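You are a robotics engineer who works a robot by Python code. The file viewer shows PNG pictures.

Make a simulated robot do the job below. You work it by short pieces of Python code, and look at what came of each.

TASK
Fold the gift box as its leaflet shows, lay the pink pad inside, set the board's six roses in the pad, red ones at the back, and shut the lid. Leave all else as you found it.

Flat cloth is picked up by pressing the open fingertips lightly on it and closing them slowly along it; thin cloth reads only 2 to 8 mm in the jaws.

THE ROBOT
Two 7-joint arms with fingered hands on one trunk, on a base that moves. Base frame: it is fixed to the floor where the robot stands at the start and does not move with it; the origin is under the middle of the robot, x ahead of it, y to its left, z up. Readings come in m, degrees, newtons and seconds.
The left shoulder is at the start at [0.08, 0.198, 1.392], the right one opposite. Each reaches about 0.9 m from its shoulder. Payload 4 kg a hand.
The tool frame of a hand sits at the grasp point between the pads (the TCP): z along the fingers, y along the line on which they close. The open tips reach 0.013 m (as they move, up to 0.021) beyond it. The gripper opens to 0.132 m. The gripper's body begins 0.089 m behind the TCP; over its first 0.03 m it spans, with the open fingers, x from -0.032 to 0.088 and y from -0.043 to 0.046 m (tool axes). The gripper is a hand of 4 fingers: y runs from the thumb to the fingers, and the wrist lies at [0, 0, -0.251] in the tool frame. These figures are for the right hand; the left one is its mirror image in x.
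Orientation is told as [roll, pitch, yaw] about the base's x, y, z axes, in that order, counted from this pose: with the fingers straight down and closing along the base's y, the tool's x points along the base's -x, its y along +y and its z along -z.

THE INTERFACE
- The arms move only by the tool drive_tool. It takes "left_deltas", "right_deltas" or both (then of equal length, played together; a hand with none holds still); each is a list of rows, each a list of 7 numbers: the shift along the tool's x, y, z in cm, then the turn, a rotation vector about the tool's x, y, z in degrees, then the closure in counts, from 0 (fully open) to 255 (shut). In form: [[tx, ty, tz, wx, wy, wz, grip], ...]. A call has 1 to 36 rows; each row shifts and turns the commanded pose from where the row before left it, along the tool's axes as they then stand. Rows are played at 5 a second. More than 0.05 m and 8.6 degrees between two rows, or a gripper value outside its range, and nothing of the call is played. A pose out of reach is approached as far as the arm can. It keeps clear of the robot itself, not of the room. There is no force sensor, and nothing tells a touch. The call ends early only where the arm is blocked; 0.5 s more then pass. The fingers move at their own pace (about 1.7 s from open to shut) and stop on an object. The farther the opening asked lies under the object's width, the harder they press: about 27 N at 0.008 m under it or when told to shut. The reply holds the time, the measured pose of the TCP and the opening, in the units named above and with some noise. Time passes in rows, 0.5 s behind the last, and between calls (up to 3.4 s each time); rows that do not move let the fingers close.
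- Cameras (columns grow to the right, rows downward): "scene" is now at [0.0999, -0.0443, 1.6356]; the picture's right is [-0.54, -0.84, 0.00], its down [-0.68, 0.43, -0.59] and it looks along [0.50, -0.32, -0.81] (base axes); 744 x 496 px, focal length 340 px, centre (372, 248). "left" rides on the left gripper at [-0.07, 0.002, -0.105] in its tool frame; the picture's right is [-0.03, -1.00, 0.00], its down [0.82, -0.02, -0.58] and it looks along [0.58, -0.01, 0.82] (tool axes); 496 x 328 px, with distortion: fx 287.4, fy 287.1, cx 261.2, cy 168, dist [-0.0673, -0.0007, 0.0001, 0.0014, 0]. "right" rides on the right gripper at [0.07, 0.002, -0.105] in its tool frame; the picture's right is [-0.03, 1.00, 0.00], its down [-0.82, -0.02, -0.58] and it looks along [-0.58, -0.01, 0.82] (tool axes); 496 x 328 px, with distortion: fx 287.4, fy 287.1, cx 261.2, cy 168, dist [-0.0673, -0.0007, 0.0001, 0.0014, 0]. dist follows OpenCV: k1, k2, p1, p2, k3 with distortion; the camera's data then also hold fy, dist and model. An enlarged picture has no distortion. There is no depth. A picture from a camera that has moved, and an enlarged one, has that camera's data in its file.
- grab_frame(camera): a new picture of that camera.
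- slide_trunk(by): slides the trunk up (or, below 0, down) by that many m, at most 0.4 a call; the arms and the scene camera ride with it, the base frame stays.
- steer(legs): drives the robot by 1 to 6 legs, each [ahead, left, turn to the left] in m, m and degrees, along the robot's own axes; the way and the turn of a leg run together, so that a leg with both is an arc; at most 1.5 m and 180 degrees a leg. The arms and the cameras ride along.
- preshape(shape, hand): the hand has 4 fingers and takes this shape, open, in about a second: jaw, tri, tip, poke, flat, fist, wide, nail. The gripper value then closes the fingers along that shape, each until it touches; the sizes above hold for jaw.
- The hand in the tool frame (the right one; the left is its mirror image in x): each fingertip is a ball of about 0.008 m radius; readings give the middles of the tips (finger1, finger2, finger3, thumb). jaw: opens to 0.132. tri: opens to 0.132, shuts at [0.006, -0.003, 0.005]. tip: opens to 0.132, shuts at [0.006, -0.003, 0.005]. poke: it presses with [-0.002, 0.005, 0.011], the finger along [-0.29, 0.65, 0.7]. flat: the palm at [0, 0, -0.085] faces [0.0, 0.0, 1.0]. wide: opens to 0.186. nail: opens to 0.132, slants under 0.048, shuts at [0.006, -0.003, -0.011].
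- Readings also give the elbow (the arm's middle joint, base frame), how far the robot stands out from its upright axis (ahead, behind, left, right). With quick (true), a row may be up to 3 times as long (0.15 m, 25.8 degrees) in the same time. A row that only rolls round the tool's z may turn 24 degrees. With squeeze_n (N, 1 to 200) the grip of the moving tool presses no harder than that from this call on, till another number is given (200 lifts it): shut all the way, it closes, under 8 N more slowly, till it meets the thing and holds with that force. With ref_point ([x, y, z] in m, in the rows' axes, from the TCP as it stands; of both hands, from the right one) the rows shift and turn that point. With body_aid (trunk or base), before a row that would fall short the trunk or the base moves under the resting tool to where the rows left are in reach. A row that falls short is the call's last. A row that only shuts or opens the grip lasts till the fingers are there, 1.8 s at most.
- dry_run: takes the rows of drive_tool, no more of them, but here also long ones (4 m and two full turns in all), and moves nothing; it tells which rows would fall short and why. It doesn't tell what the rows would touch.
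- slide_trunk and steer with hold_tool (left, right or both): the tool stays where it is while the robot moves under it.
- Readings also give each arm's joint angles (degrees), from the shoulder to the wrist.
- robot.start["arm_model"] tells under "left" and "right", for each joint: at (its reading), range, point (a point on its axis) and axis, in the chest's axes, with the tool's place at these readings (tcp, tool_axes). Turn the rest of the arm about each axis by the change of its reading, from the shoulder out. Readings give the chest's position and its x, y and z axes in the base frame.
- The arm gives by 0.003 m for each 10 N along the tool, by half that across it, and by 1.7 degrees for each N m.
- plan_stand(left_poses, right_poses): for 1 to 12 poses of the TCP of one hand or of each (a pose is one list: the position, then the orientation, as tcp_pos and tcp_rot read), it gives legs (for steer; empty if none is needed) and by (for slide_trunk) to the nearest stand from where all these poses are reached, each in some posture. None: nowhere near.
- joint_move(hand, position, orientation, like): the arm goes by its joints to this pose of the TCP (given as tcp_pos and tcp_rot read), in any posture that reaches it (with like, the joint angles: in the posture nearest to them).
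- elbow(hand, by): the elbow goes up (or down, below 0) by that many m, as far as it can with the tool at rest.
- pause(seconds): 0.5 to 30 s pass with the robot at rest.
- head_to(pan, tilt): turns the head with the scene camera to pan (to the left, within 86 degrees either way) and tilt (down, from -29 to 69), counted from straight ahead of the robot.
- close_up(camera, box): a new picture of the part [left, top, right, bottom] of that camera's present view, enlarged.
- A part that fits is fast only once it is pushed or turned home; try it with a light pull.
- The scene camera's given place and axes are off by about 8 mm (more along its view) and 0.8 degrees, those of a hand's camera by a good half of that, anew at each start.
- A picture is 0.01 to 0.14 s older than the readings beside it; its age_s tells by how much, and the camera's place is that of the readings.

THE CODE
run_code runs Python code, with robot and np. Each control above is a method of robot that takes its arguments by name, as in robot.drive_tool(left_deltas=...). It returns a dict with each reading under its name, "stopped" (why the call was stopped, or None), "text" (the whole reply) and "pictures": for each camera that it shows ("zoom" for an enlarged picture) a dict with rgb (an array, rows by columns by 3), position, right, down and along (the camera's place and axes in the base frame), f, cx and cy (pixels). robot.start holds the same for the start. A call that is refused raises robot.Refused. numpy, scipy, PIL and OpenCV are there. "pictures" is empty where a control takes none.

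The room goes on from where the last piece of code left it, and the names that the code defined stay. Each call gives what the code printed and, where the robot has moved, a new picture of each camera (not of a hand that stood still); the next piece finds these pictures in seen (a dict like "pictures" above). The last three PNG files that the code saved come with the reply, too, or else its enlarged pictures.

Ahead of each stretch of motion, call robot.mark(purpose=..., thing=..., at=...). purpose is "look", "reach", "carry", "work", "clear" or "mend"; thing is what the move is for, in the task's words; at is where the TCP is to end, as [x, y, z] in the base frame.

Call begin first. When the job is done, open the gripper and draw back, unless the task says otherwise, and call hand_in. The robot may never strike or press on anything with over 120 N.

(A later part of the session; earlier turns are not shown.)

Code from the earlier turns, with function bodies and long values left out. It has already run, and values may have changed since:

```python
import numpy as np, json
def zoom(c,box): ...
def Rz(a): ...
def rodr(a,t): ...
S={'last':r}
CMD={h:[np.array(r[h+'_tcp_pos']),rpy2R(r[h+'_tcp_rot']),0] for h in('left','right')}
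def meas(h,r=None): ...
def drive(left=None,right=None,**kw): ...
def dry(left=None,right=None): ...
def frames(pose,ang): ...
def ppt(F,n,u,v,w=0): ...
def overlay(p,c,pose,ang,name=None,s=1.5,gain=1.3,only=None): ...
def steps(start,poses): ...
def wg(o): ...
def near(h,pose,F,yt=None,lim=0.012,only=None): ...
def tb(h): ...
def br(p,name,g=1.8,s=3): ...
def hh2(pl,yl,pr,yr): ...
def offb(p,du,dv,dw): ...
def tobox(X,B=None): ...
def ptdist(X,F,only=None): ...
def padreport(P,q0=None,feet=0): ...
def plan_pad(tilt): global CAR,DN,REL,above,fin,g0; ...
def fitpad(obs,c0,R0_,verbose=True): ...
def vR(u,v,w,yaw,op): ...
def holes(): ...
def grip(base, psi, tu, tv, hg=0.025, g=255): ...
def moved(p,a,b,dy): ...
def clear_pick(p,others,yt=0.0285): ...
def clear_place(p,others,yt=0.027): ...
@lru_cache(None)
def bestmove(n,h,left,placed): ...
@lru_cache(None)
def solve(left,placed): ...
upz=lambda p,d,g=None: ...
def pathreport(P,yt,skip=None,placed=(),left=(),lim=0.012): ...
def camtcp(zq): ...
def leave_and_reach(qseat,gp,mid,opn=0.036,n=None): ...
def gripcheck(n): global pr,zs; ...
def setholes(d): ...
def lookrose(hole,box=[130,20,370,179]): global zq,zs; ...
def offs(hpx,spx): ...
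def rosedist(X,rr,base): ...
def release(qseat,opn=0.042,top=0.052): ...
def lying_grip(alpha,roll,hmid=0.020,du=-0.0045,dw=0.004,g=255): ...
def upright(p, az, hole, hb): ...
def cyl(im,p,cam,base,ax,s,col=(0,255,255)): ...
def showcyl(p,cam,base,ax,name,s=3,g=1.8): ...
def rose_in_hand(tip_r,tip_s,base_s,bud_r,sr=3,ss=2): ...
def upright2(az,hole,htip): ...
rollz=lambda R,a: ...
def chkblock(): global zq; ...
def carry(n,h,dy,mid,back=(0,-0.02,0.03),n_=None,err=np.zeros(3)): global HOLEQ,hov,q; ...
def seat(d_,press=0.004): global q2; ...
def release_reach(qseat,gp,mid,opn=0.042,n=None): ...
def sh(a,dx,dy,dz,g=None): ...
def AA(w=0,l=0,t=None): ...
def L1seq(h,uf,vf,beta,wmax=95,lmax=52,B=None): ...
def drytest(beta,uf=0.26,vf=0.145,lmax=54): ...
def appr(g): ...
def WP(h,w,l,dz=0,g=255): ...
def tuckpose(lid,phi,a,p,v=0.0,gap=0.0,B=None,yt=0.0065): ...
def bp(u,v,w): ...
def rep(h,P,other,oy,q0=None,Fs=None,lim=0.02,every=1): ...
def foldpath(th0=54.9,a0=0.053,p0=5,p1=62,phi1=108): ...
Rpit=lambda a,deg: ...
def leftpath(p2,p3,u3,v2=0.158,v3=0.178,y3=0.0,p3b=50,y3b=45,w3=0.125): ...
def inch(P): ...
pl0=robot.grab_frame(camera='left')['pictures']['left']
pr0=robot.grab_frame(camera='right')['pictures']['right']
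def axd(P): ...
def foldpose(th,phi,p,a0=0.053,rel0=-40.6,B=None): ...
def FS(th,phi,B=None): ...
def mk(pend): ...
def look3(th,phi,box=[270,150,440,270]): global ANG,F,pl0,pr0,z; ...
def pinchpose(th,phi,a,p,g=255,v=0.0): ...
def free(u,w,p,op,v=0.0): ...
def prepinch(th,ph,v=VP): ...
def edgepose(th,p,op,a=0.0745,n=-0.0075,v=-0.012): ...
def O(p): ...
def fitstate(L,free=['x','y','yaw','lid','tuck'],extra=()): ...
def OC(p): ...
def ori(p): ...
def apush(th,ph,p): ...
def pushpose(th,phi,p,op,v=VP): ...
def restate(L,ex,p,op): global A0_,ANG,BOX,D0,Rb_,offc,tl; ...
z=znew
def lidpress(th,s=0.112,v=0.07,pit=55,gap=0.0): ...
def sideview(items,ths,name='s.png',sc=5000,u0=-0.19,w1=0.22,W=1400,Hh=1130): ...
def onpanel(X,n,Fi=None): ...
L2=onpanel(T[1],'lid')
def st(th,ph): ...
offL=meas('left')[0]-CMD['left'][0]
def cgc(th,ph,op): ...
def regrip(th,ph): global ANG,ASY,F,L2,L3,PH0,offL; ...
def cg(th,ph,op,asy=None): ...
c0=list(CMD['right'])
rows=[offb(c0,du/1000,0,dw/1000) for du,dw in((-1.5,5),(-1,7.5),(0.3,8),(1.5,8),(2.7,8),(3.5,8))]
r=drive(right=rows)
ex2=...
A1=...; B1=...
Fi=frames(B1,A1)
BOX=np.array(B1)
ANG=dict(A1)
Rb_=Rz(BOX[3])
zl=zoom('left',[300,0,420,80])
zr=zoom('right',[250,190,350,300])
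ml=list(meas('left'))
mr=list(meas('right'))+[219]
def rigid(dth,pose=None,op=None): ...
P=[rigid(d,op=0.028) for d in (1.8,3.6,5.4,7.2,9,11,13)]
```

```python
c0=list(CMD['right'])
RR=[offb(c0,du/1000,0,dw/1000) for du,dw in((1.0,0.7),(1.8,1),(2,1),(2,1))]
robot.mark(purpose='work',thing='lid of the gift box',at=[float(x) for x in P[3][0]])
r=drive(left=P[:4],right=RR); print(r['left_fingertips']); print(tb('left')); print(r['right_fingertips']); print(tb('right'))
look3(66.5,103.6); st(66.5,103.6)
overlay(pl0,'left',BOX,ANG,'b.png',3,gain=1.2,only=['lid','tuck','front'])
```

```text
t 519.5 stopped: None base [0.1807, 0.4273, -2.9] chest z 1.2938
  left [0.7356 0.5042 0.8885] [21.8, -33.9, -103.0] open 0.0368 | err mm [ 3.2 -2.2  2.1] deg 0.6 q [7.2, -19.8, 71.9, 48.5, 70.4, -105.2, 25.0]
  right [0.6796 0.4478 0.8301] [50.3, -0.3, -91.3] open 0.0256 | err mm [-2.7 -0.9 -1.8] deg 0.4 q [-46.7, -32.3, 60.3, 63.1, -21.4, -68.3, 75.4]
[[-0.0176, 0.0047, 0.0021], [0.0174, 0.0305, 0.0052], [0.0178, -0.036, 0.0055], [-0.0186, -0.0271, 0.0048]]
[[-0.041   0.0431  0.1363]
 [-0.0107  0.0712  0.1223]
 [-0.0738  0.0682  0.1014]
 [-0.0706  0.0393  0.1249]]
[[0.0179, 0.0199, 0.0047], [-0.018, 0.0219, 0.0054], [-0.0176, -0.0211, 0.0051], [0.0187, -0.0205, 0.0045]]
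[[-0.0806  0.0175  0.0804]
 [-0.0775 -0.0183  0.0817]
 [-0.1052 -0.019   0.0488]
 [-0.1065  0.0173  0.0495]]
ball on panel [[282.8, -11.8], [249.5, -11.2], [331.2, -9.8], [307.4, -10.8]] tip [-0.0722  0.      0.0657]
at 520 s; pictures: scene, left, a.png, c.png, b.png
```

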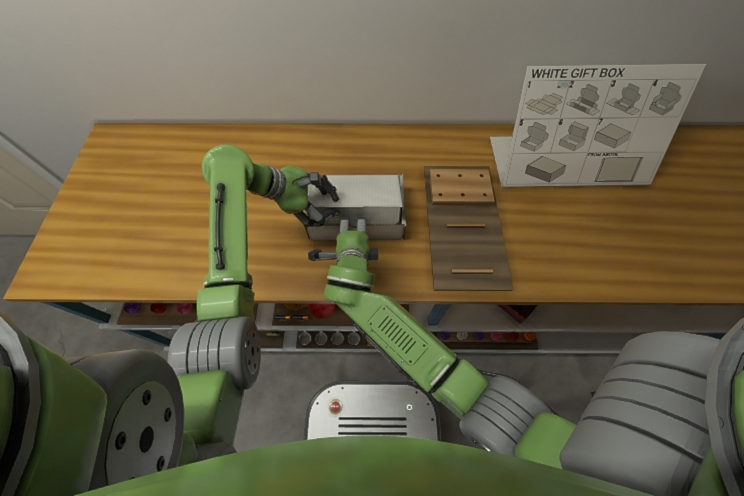

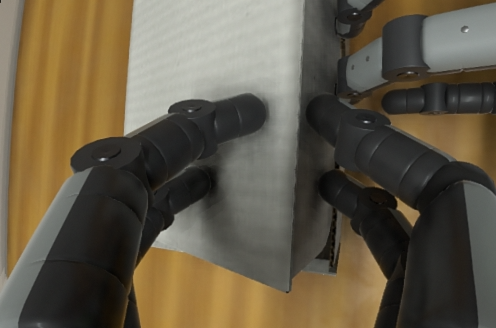

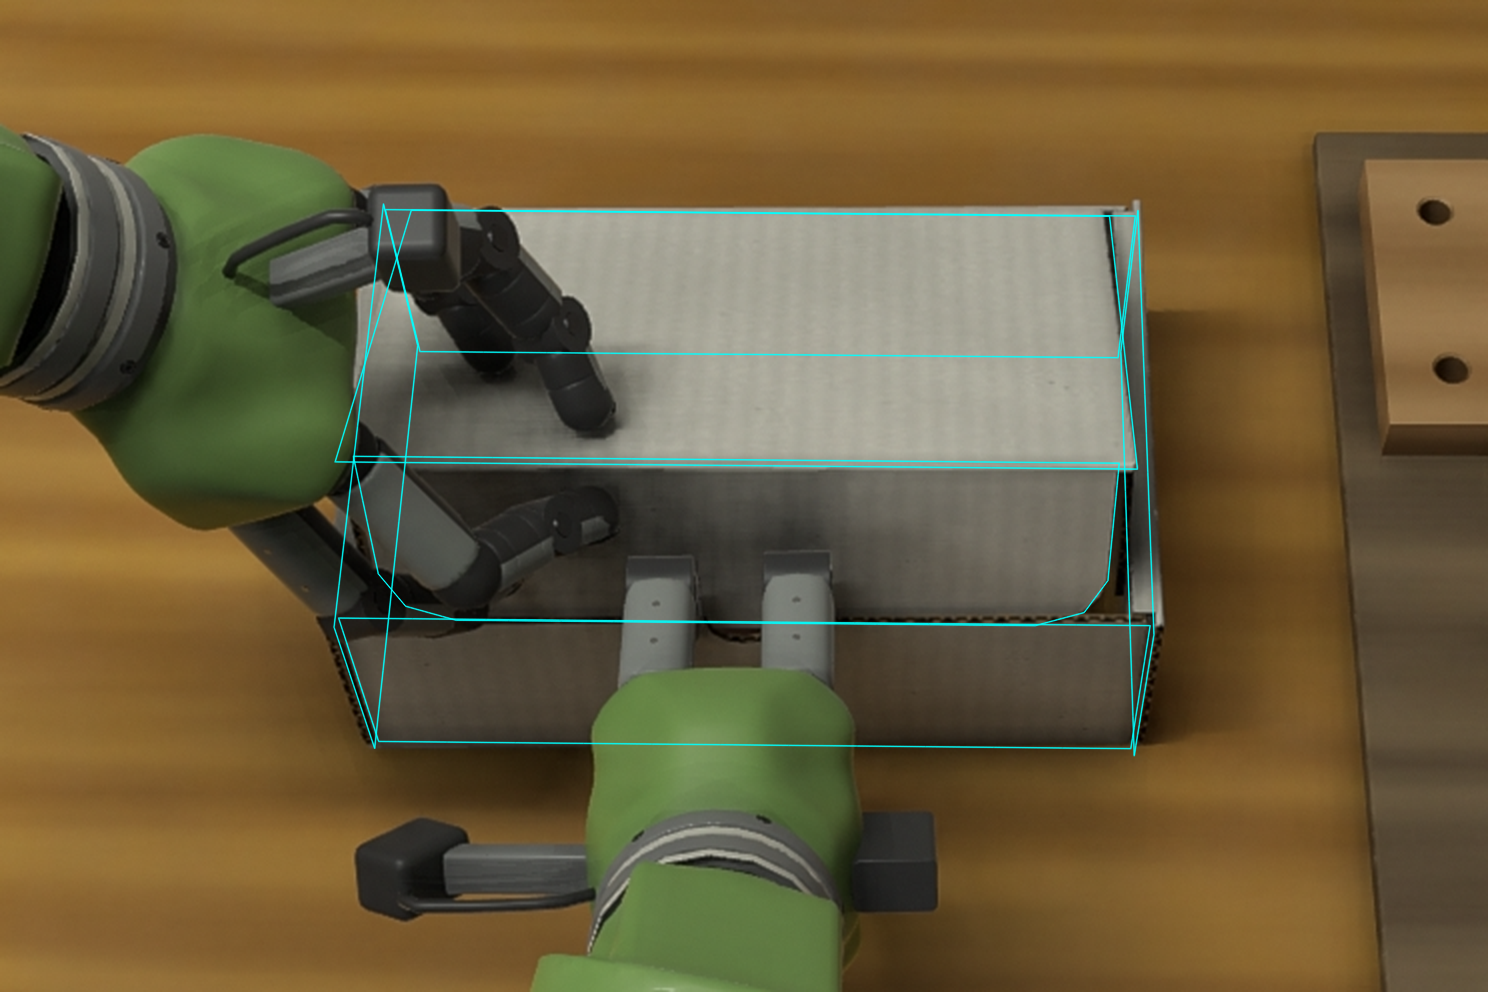

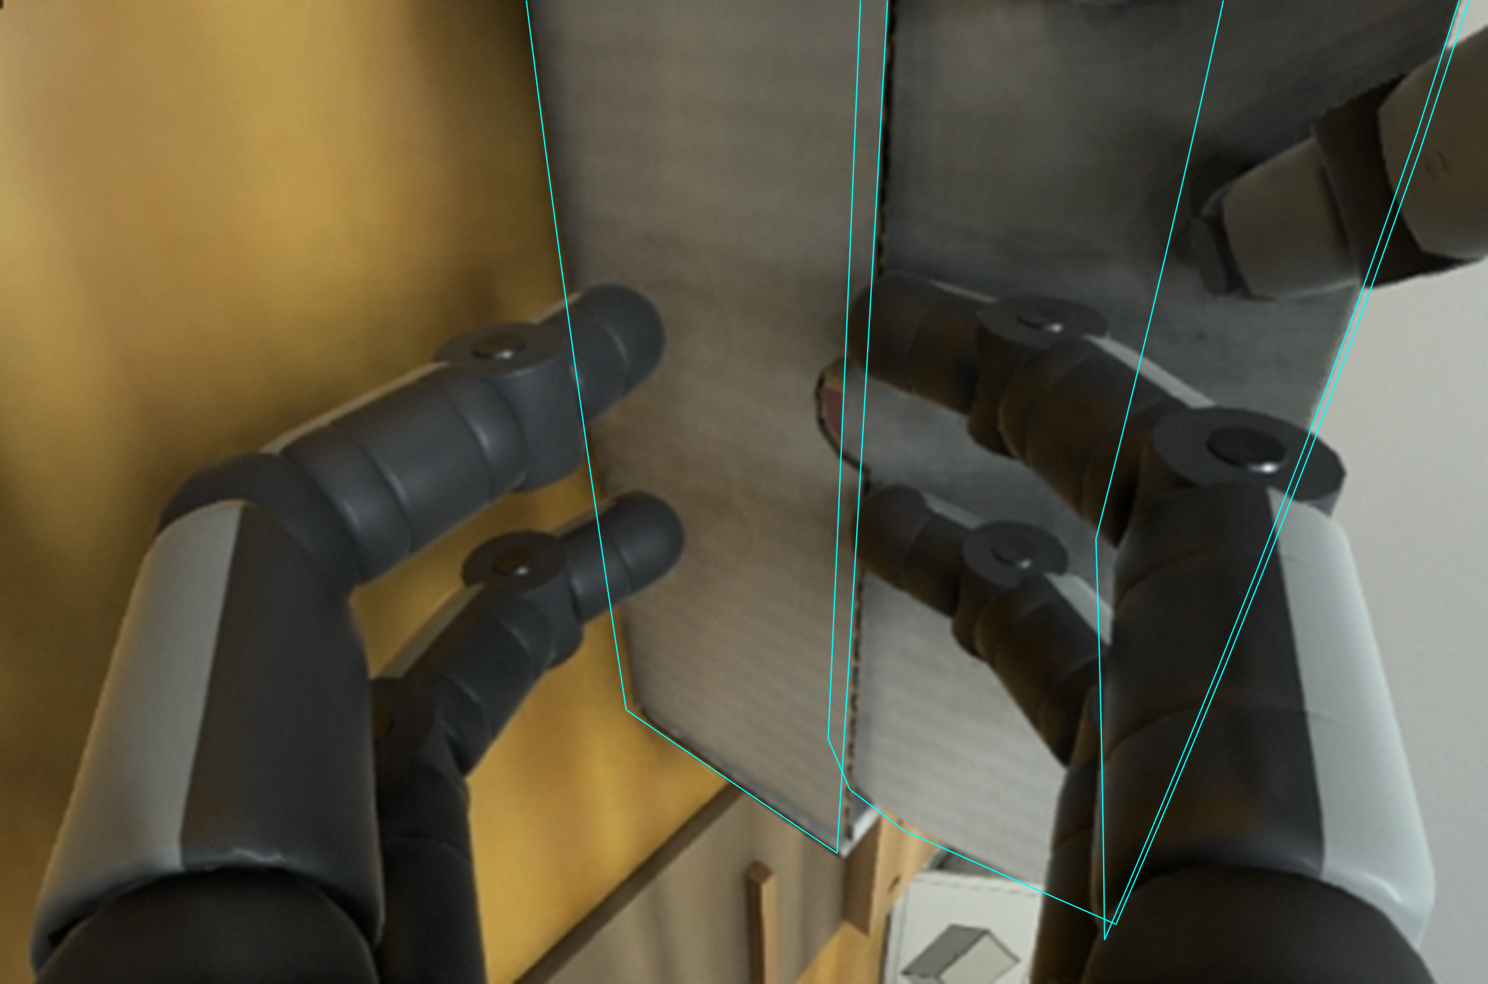

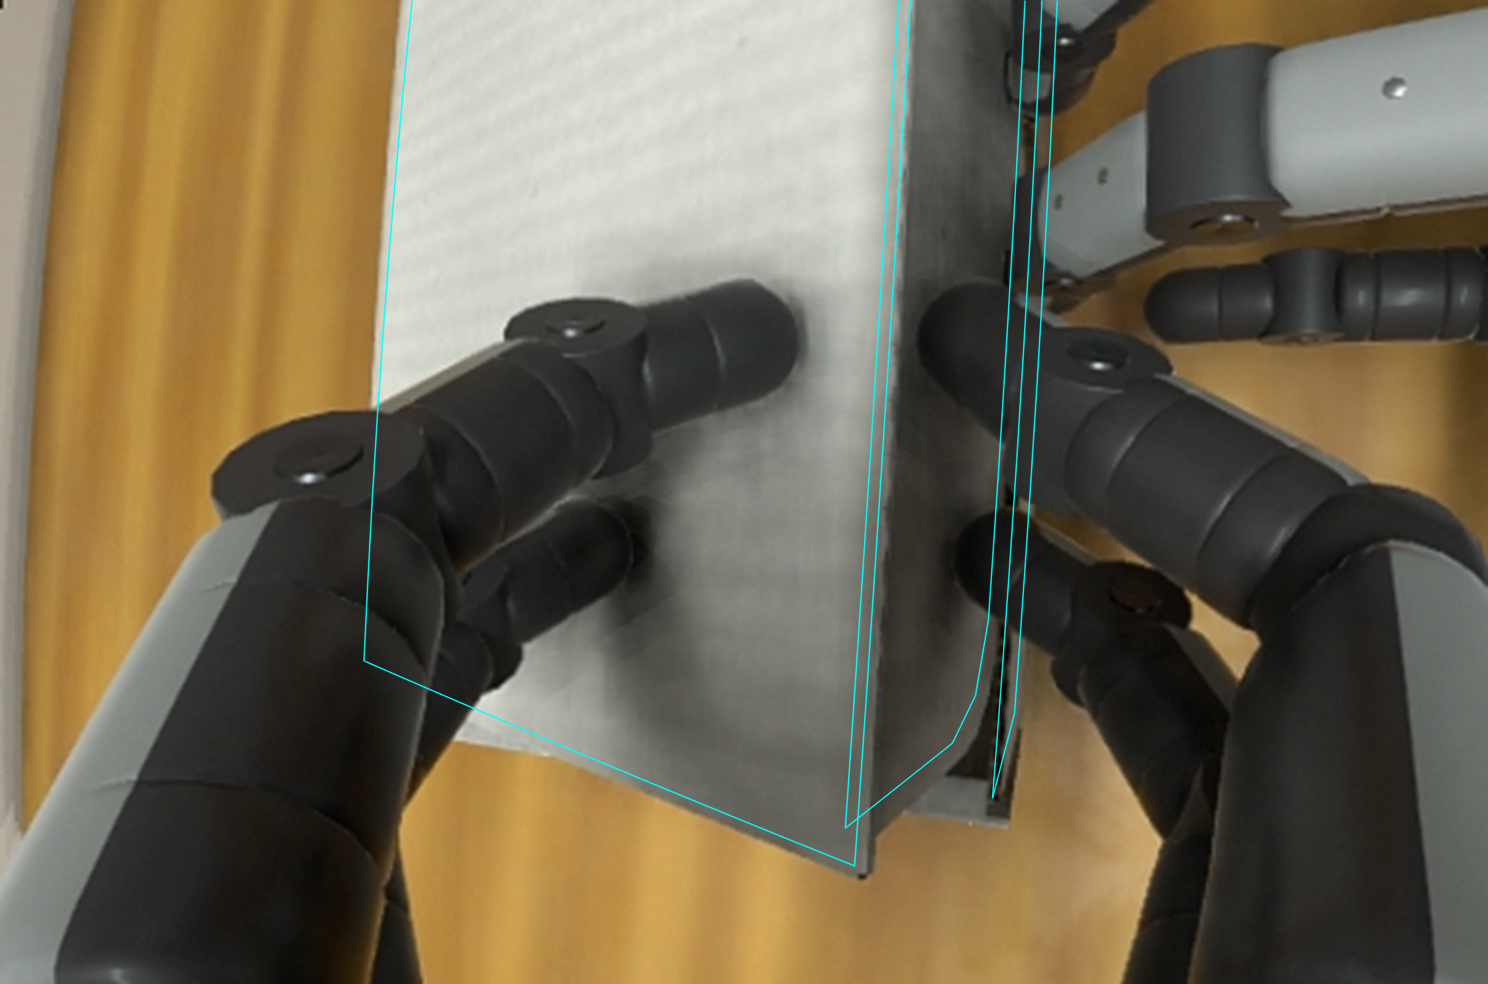

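```python
ex2=[(pr0,'right',(840/3,400/3),'tuck',(0.366,0.085),(0.366,-0.085)),
 (pr0,'right',(892/3,20/3),'front',(-0.149,0.118),(-0.149,-0.118)),(pr0,'right',(853/3,720/3),'front',(-0.149,0.118),(-0.149,-0.118))]
B1,A1=fitstate([('cr',(1134,468)),('ft',(560,621)),('ft',(1100,619)),('sb',(1138,201)),('sf',(1162,627)),('fb',(1050,743)),('fb',(450,746)),('hi',(600,209)),('hi',(1050,207))],['x','y','yaw','lid','tuck','front'],ex2)
BOX=np.array(B1);ANG=dict(A1);Rb_=Rz(BOX[3]);F=frames(BOX,ANG)
print(tb('right'),tb('left')); st(ANG['lid'],ANG['tuck'])
c0=list(CMD['right']); ml=list(meas('left')); offR=meas('right')[0]-c0[0]
RR=[offb(c0,du/1000,dv/1000,dw/1000) for du,dv,dw in((-7,0,2),(-20,-3,7),(-40,-9,16),(-62,-17,27),(-80,-24,37),(-90,-28,43))]
ds=(0,0.8,2.2,3.8,5.2,6.0)
PL=[rigid(d) for d in ds]
for p,q,d in zip(PL,RR,ds):
    m=rigid(d,ml+[0]); print(d,np.round(tobox(m[0]+m[1]@np.array(S['last']['left_fingertips'][2])),3),hh2(m,0.031,[q[0]+offR,q[1],q[2]],0.021))
o=rep('right',RR,ml+[0],0.031,lim=0.004); o=rep('left',PL,RR[-1],0.021,lim=-1)
d=dry(left=PL,right=RR)
```

```text
{'x': np.float64(777.4), 'y': np.float64(443.5), 'yaw': np.float64(-2.5), 'lid': np.float64(67.9), 'tuck': np.float64(106.8), 'front': np.float64(91.2)} res mm [ 1.1  0.3  0.5  0.2 -0.5  0.3 -0.6 -0.6 -0.8 -0.2  0.8  0.4 -0.  -0.6 -0.5]
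[[-0.082   0.0183  0.0804]
 [-0.0794 -0.0175  0.0817]
 [-0.1071 -0.0179  0.0488]
 [-0.1079  0.0184  0.0495]] [[-0.0421  0.0434  0.1363]
 [-0.0114  0.0711  0.1223]
 [-0.0745  0.0689  0.1014]
 [-0.0717  0.0399  0.1249]]
ball on panel [[283.5, -14.8], [249.8, -13.4], [326.9, -12.1], [303.1, -11.5]] tip [-0.0682  0.      0.0614]
0 [-0.074  0.069  0.101] (0.0177, array([-18, -31,   5]), array([ 18,  31, -17]))
0.8 [-0.075  0.069  0.099] (0.0257, array([-18, -31,   5]), array([ 18,  31, -17]))
2.2 [-0.075  0.069  0.096] (0.0393, array([-18, -38, -17]), array([ 18,  31, -17]))
3.8 [-0.076  0.069  0.091] (0.0551, array([-18, -38, -17]), array([18, 21,  4]))
5.2 [-0.076  0.069  0.088] (0.0699, array([-18, -38, -17]), array([18, 21,  4]))
6.0 [-0.077  0.069  0.085] (0.0796, array([-18, -38, -17]), array([18, 21,  4]))
0 [-0.102  0.001  0.072] [-47 -33  61  64 -20 -69  75] e0.0 g-0.40 {} hh 0.015 wr [0.48 0.45 1.  ]
1 [-0.115 -0.002  0.077] [-48 -36  62  66 -20 -71  76] e0.0 g-0.44 {} hh 0.024 wr [0.47 0.45 1.  ]
2 [-0.135 -0.008  0.086] [-50 -41  64  70 -20 -73  78] e0.0 g-0.50 {} hh 0.040 wr [0.45 0.45 1.01]
3 [-0.157 -0.016  0.097] [-53 -46  66  75 -20 -76  81] e0.0 g-0.57 {} hh 0.058 wr [0.43 0.44 1.02]
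4 [-0.175 -0.023  0.107] [-55 -51  67  79 -19 -79  83] e0.0 g-0.63 {} hh 0.073 wr [0.41 0.43 1.03]
5 [-0.185 -0.027  0.113] [-56 -53  68  82 -19 -81  84] e0.0 g-0.66 {} hh 0.082 wr [0.4  0.43 1.04]
0 [-0.048  0.061  0.125] [   7  -20   72   48   71 -105   25] e0.0 g0.04 {} hh 0.086 wr [0.67 0.65 1.08]
1 [-0.048  0.061  0.123] [   7  -20   71   49   70 -104   24] e0.0 g0.04 {} hh 0.086 wr [0.67 0.65 1.08]
2 [-0.05   0.061  0.12 ] [   7  -22   71   50   70 -103   22] e0.0 g0.05 {} hh 0.084 wr [0.66 0.66 1.07]
3 [-0.051  0.061  0.116] [   8  -23   70   52   69 -101   20] e0.0 g0.05 {} hh 0.082 wr [0.66 0.66 1.07]
4 [-0.052  0.061  0.113] [  8 -24  70  54  69 -99  18] e0.0 g0.05 {} hh 0.080 wr [0.65 0.66 1.06]
5 [-0.052  0.061  0.111] [  8 -25  69  54  69 -98  17] e0.0 g0.06 {} hh 0.079 wr [0.65 0.66 1.06]
every row is in reach
left fingertips at the last pose, as now bent (base frame): [[0.731, 0.489, 0.882], [0.764, 0.517, 0.871], [0.703, 0.517, 0.844], [0.702, 0.488, 0.868]]
right fingertips at the last pose, as now bent (base frame): [[0.607, 0.443, 0.886], [0.607, 0.407, 0.886], [0.58, 0.407, 0.853], [0.58, 0.443, 0.853]]
at 520 s; pictures: scene
```

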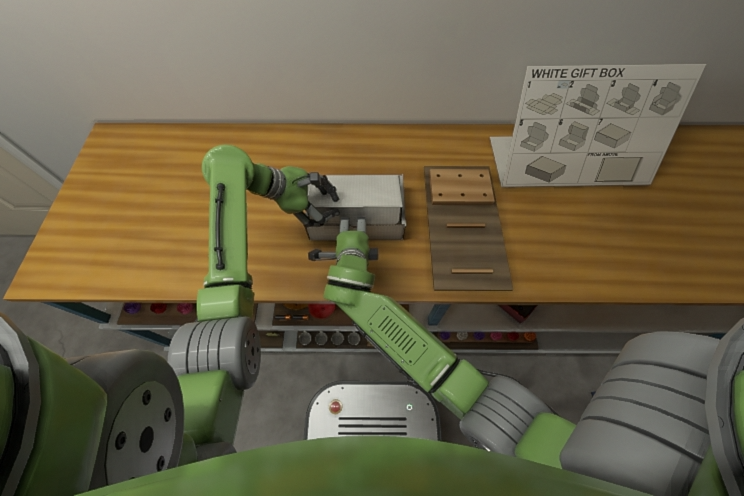

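```python
PL=[rigid(d) for d in (0.7,1.8,3.0,4.2,5.3,6.0)]
RR=[[p[0],p[1],g] for p,g in zip(RR,(219,210,195,180,165,150))]
robot.mark(purpose='work',thing='lid of the gift box',at=[float(x) for x in PL[-1][0]])
r=drive(left=PL,right=RR); print(r['left_fingertips']); print(tb('left'))
look3(73.5,102); st(73.5,102)
overlay(pl0,'left',BOX,ANG,'b.png',3,gain=1.2,only=['lid','tuck','front'])
```

```text
t 521.2 stopped: None base [0.1807, 0.4273, -2.9] chest z 1.2938
  left [0.7304 0.504  0.8748] [28.7, -32.6, -106.6] open 0.0371 | err mm [ 2.7 -2.6  1.6] deg 0.5 q [7.7, -24.9, 69.5, 54.7, 68.4, -97.7, 16.9]
  right [0.5892 0.4256 0.8729] [50.3, -0.2, -91.2] open 0.0757 | err mm [-2.  1. -2.] deg 0.4 q [-57.4, -53.2, 67.3, 81.7, -20.0, -81.3, 85.4]
[[-0.0179, 0.0039, 0.0024], [0.0174, 0.0305, 0.0052], [0.018, -0.0372, 0.0053], [-0.0196, -0.026, 0.0049]]
[[-0.0489  0.0425  0.1224]
 [-0.0164  0.0707  0.112 ]
 [-0.0781  0.0686  0.0843]
 [-0.0757  0.0386  0.1093]]
ball on panel [[284.0, -12.3], [249.9, -11.8], [330.2, -11.0], [305.0, -10.6]] tip [-0.0721  0.      0.0478]
at 521 s; pictures: scene, right, left, a.png, c.png, b.png
```

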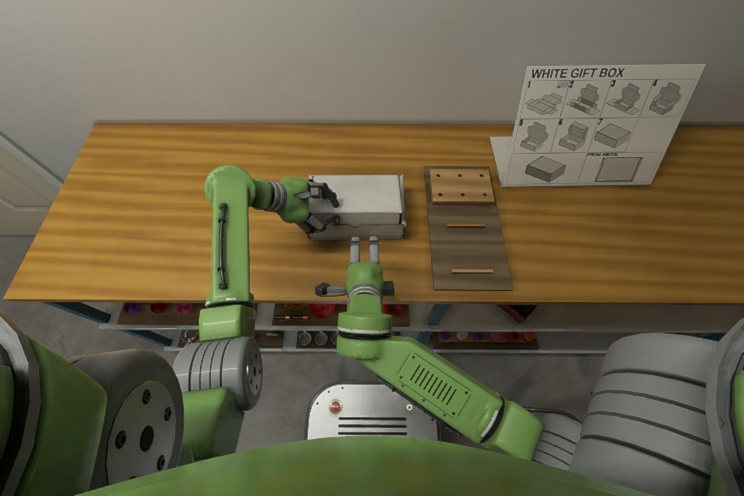

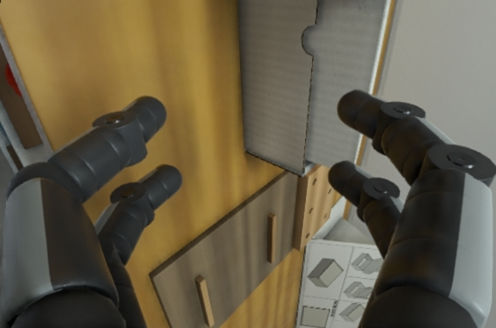

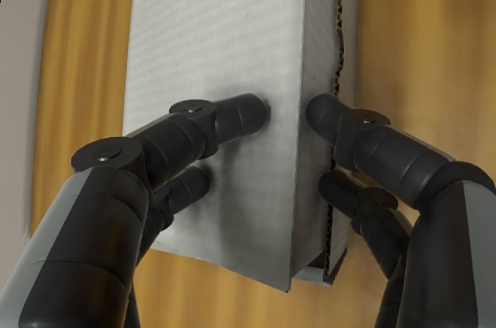

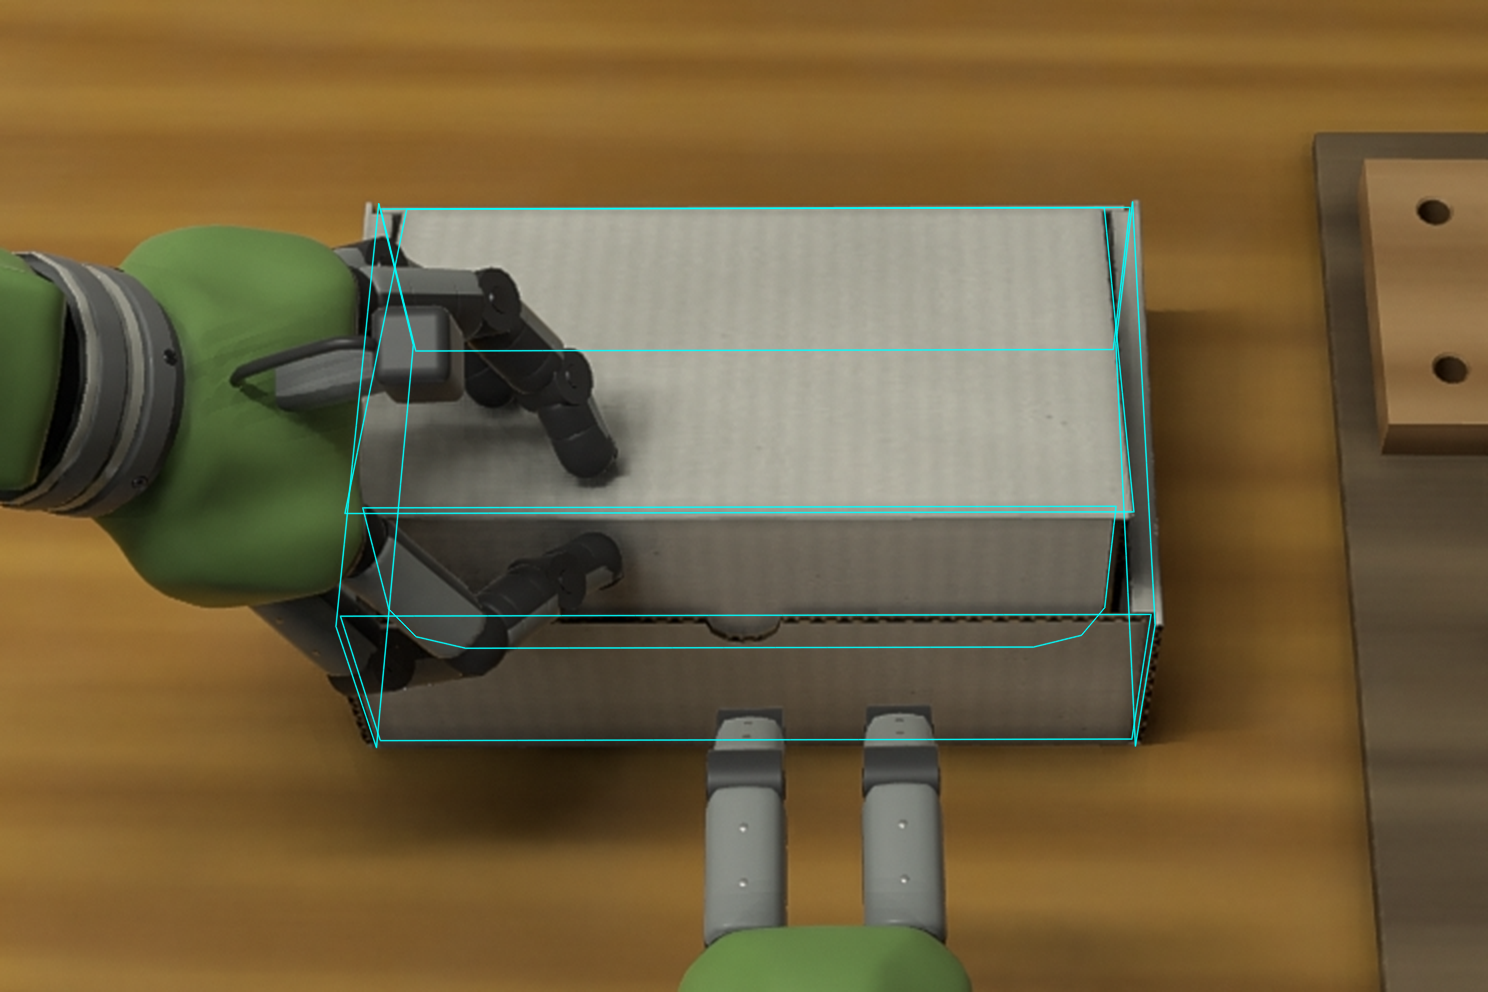

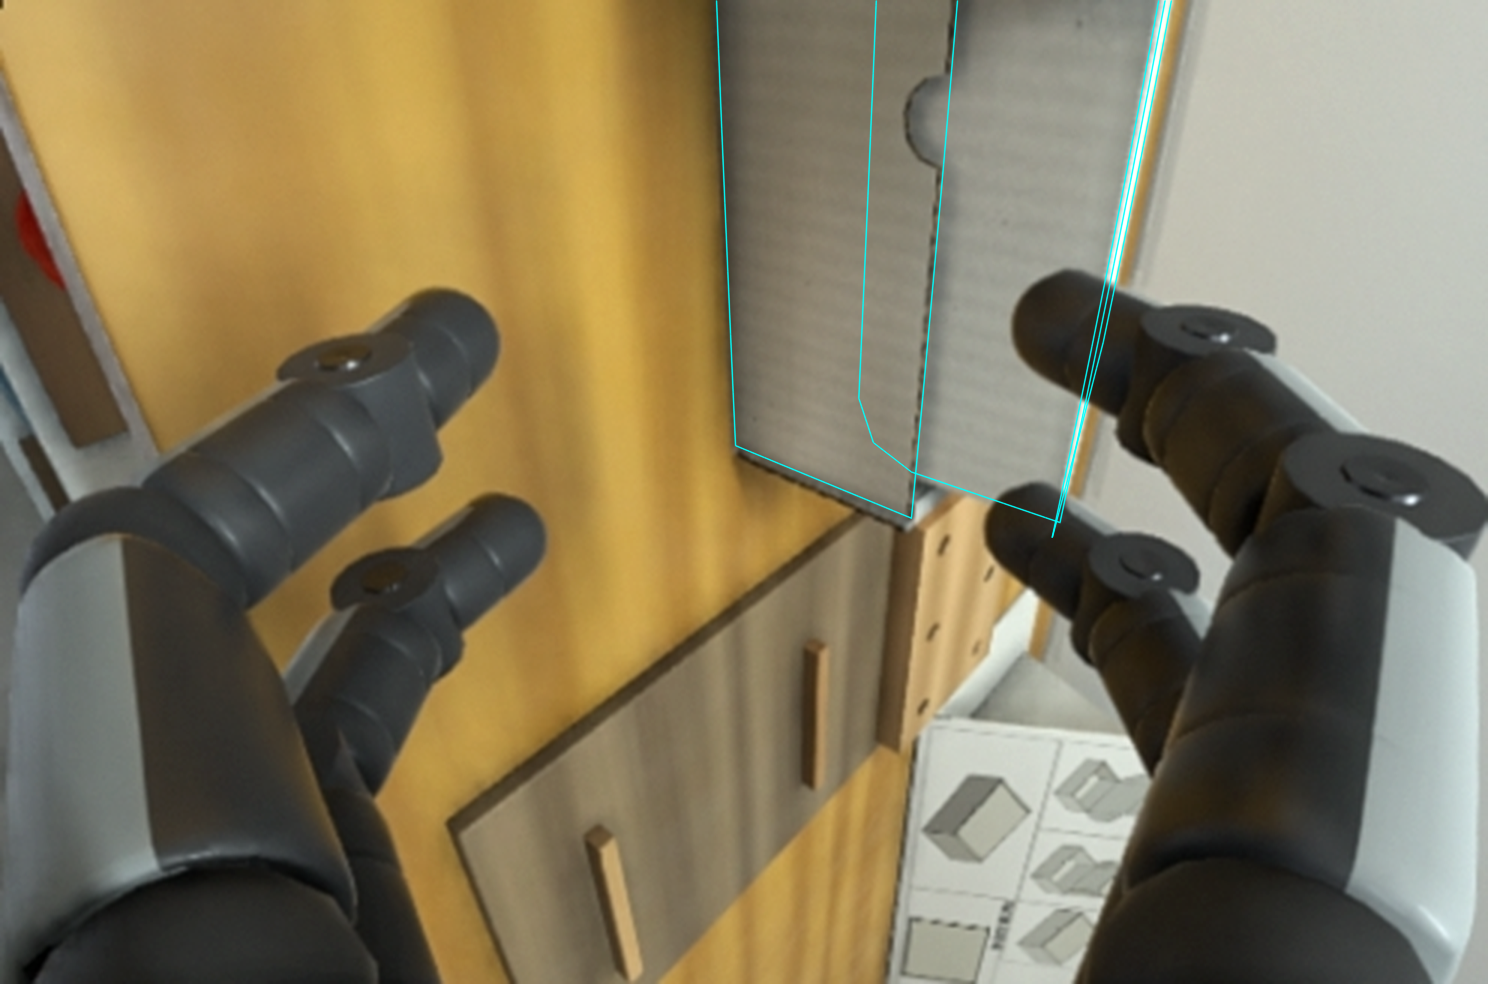

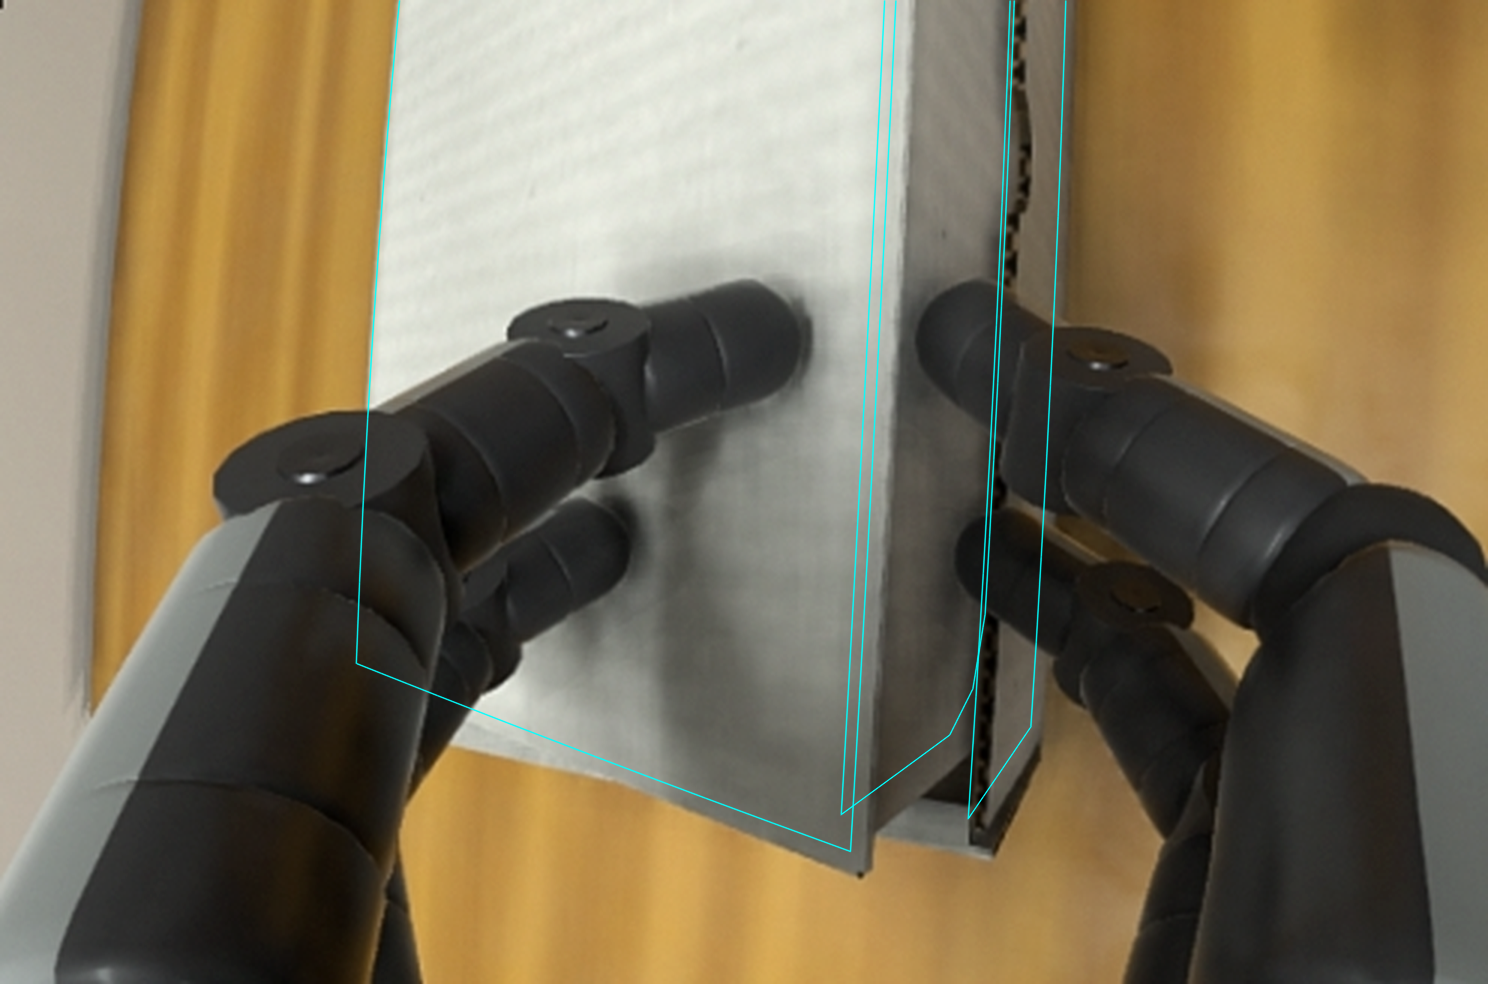

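```python
ex2=[(pl0,'left',(862/3,877/3),'lid',(0.298,0.11))]
B1,A1=fitstate([('cr',(1130,517)),('ft',(600,620)),('ft',(1100,619)),('sb',(1137,201)),('sf',(1161,627)),('fb',(1050,743)),('fb',(450,745)),('hi',(600,209)),('hi',(1050,207))],['x','y','yaw','lid','front'])
BOX=np.array(B1);ANG=dict(A1);Rb_=Rz(BOX[3]); regrip(ANG['lid'],102); st(ANG['lid'],102)
th0=ANG['lid']; Rn=CMD['left'][1].copy(); print(L2,offL)
def f2pose(th,y,back,op,s=None,extra=0.0):
    R,t=FS(th,100)['lid']; a=L2.copy()
    if s is not None: a[0]=0.15+s
    X=R@a+t-np.array([0,0,extra]); Rr=rodr(Rb_[:,1],np.radians(back))@Rn
    return [X-Rr@np.array([0.0178,y,0.0053])-offL,Rr,wg(op)]
K=[(th0,0.0305,0,0.056),(th0,0.035,2.5,0.068),(th0+0.3,0.041,5,0.075),(th0+1,0.0455,7.5,0.075),(77.5,0.0455,9.5,0.075),(80.5,0.0455,11,0.075),(83.5,0.0455,12,0.075),(86.3,0.0455,12,0.075),(88.5,0.0455,12,0.075),(90,0.0455,12,0.075)]
PL=[f2pose(*k) for k in K]
for p,k in zip(PL,K):
    q=[p[0]+offL,p[1],p[2]]; y=k[1]
    print(np.round(k[0],1),np.round([tobox(q[0]+q[1]@np.array(x)) for x in([-.018,y,.005],[.018,y,.005],[.018,-max(y,.037),.005],[-.018,-y,.005])],3).tolist(),{n:v[0] for n,v in near('left',q,FS(k[0],100),max(y,0.037),0.012,['front','sideL','topL','lid']).items()})
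o=rep('left',PL,CMD['right'],0.046,lim=-1,every=3); steps(CMD['left'],PL)
d=dry(left=PL)
```

```text
{'x': np.float64(777.3), 'y': np.float64(443.5), 'yaw': np.float64(-2.6), 'lid': np.float64(74.6), 'front': np.float64(91.0)} res mm [ 0.9  0.3  0.  -0.  -0.3  0.4 -0.6 -0.6 -0.7 -0.4  0.8  0.4]
ball on panel [[283.7, -14.8], [249.6, -13.6], [327.3, -10.9], [302.1, -10.1]] tip [-0.0716  0.      0.0451]
[ 0.2496  0.0708 -0.0136] [ 0.0027 -0.0026  0.0016]
74.6 [[-0.024, 0.042, 0.132], [-0.016, 0.071, 0.112], [-0.078, 0.068, 0.085], [-0.08, 0.039, 0.108]] {'front': 5, 'lid': 7}
74.6 [[-0.023, 0.042, 0.132], [-0.016, 0.071, 0.112], [-0.084, 0.068, 0.086], [-0.088, 0.039, 0.107]] {'front': 8, 'lid': 4}
74.9 [[-0.022, 0.042, 0.132], [-0.017, 0.071, 0.112], [-0.094, 0.068, 0.086], [-0.1, 0.039, 0.106]] {'lid': 3}
75.6 [[-0.022, 0.042, 0.131], [-0.017, 0.071, 0.111], [-0.104, 0.067, 0.086], [-0.109, 0.038, 0.106]] {'lid': 3}
77.5 [[-0.022, 0.042, 0.128], [-0.018, 0.071, 0.107], [-0.106, 0.067, 0.085], [-0.11, 0.038, 0.106]] {'lid': 3}
80.5 [[-0.023, 0.042, 0.123], [-0.02, 0.071, 0.102], [-0.109, 0.067, 0.083], [-0.112, 0.038, 0.103]] {'lid': 3}
83.5 [[-0.024, 0.042, 0.118], [-0.021, 0.071, 0.097], [-0.11, 0.067, 0.079], [-0.113, 0.038, 0.1]] {'lid': 3}
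86.3 [[-0.025, 0.042, 0.113], [-0.022, 0.071, 0.093], [-0.111, 0.067, 0.074], [-0.114, 0.038, 0.095]] {'lid': 3}
88.5 [[-0.026, 0.042, 0.109], [-0.023, 0.071, 0.089], [-0.112, 0.067, 0.071], [-0.115, 0.038, 0.091]] {'lid': 3}
90 [[-0.026, 0.042, 0.107], [-0.023, 0.071, 0.086], [-0.113, 0.067, 0.068], [-0.116, 0.038, 0.089]] {'lid': 3}
0 [-0.052  0.061  0.112] [  8 -25  69  54  69 -98  17] e0.0 g0.06 {} hh 0.066 wr [0.65 0.66 1.06]
3 [-0.067  0.06   0.111] [   7  -23   72   50   71 -106   25] e0.0 g0.05 {} hh 0.054 wr [0.66 0.65 1.07]
6 [-0.071  0.06   0.101] [   7  -20   72   46   71 -109   28] e0.0 g0.04 {} hh 0.054 wr [0.67 0.65 1.06]
9 [-0.073  0.06   0.09 ] [   7  -20   70   46   71 -107   27] e0.0 g0.04 {} hh 0.059 wr [0.67 0.65 1.05]
max step cm 0.6 deg 2.5
every row is in reach
left fingertips at the last pose, as now bent (base frame): [[0.712, 0.489, 0.859], [0.742, 0.517, 0.842], [0.676, 0.518, 0.829], [0.683, 0.488, 0.852]]
at 521 s; pictures: scene
```

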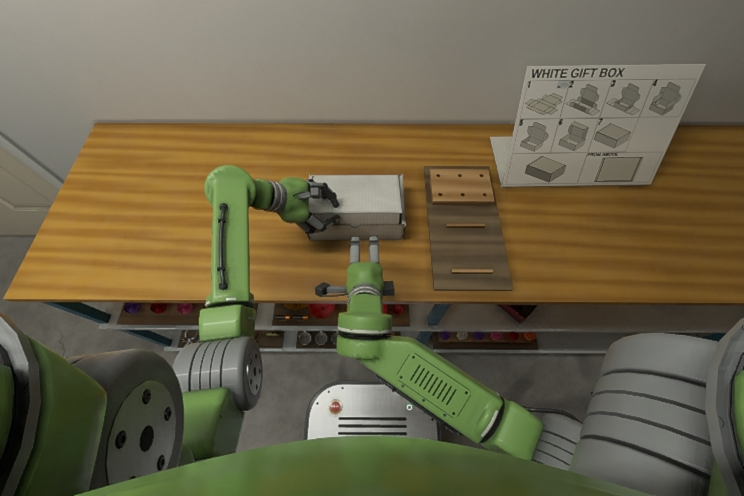

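```python
robot.mark(purpose='work',thing='lid of the gift box',at=[float(x) for x in PL[-1][0]])
r=drive(left=PL[:5]); print(r['left_fingertips']); print(tb('left'))
f=np.array(r['left_fingertips'])
if not r['stopped'] and f[2,1]<-0.042 and f[3,1]<-0.040 and tb('left')[2,0]<-0.098:
    r=drive(left=PL[5:]); print(r['left_fingertips']); print(tb('left'))
look3(88,91); st(88,91)
overlay(pl0,'left',BOX,ANG,'b.png',3,gain=1.2,only=['lid','front'])
```

```text
t 523.3 stopped: None base [0.1807, 0.4273, -2.9] chest z 1.2938
  left [0.7151 0.5044 0.8722] [17.6, -34.5, -100.4] open 0.0761 | err mm [ 3.2 -2.1  1.3] deg 0.5 q [7.2, -22.5, 72.8, 48.6, 70.7, -106.8, 26.9]
  right [0.5891 0.4257 0.8732] [50.3, -0.2, -91.3] open 0.0771 | err mm [-2.1  1.1 -1.7] deg 0.4 q [-57.5, -53.2, 67.3, 81.7, -20.0, -81.5, 85.5]
[[-0.018, 0.0445, 0.0055], [0.0181, 0.0499, 0.0048], [0.0174, -0.0468, 0.0051], [-0.0191, -0.0441, 0.0054]]
[[-0.0226  0.042   0.1273]
 [-0.0134  0.0721  0.1087]
 [-0.107   0.0675  0.0848]
 [-0.1084  0.0376  0.1059]]
t 524.7 stopped: None base [0.1807, 0.4273, -2.9] chest z 1.2938
  left [0.7091 0.505  0.8527] [14.8, -35.2, -98.9] open 0.0748 | err mm [ 2.2 -1.7  1. ] deg 0.7 q [7.4, -20.9, 70.8, 46.2, 70.9, -106.8, 26.5]
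  right [0.5891 0.4257 0.8733] [50.3, -0.2, -91.3] open 0.0771 | err mm [-2.1  1.1 -1.6] deg 0.4 q [-57.5, -53.2, 67.3, 81.7, -20.0, -81.5, 85.5]
[[-0.018, 0.0445, 0.0055], [0.0184, 0.0446, 0.0045], [0.0174, -0.0468, 0.0051], [-0.0191, -0.0441, 0.0054]]
[[-0.0279  0.0424  0.1061]
 [-0.0248  0.0725  0.086 ]
 [-0.114   0.0677  0.067 ]
 [-0.1146  0.038   0.0884]]
ball on panel [[255.4, -30.1], [251.4, -10.1], [310.6, -43.2], [289.2, -44.2]] tip [-0.0741 -0.      0.0107]
at 525 s; pictures: scene, left, a.png, c.png, b.png
```

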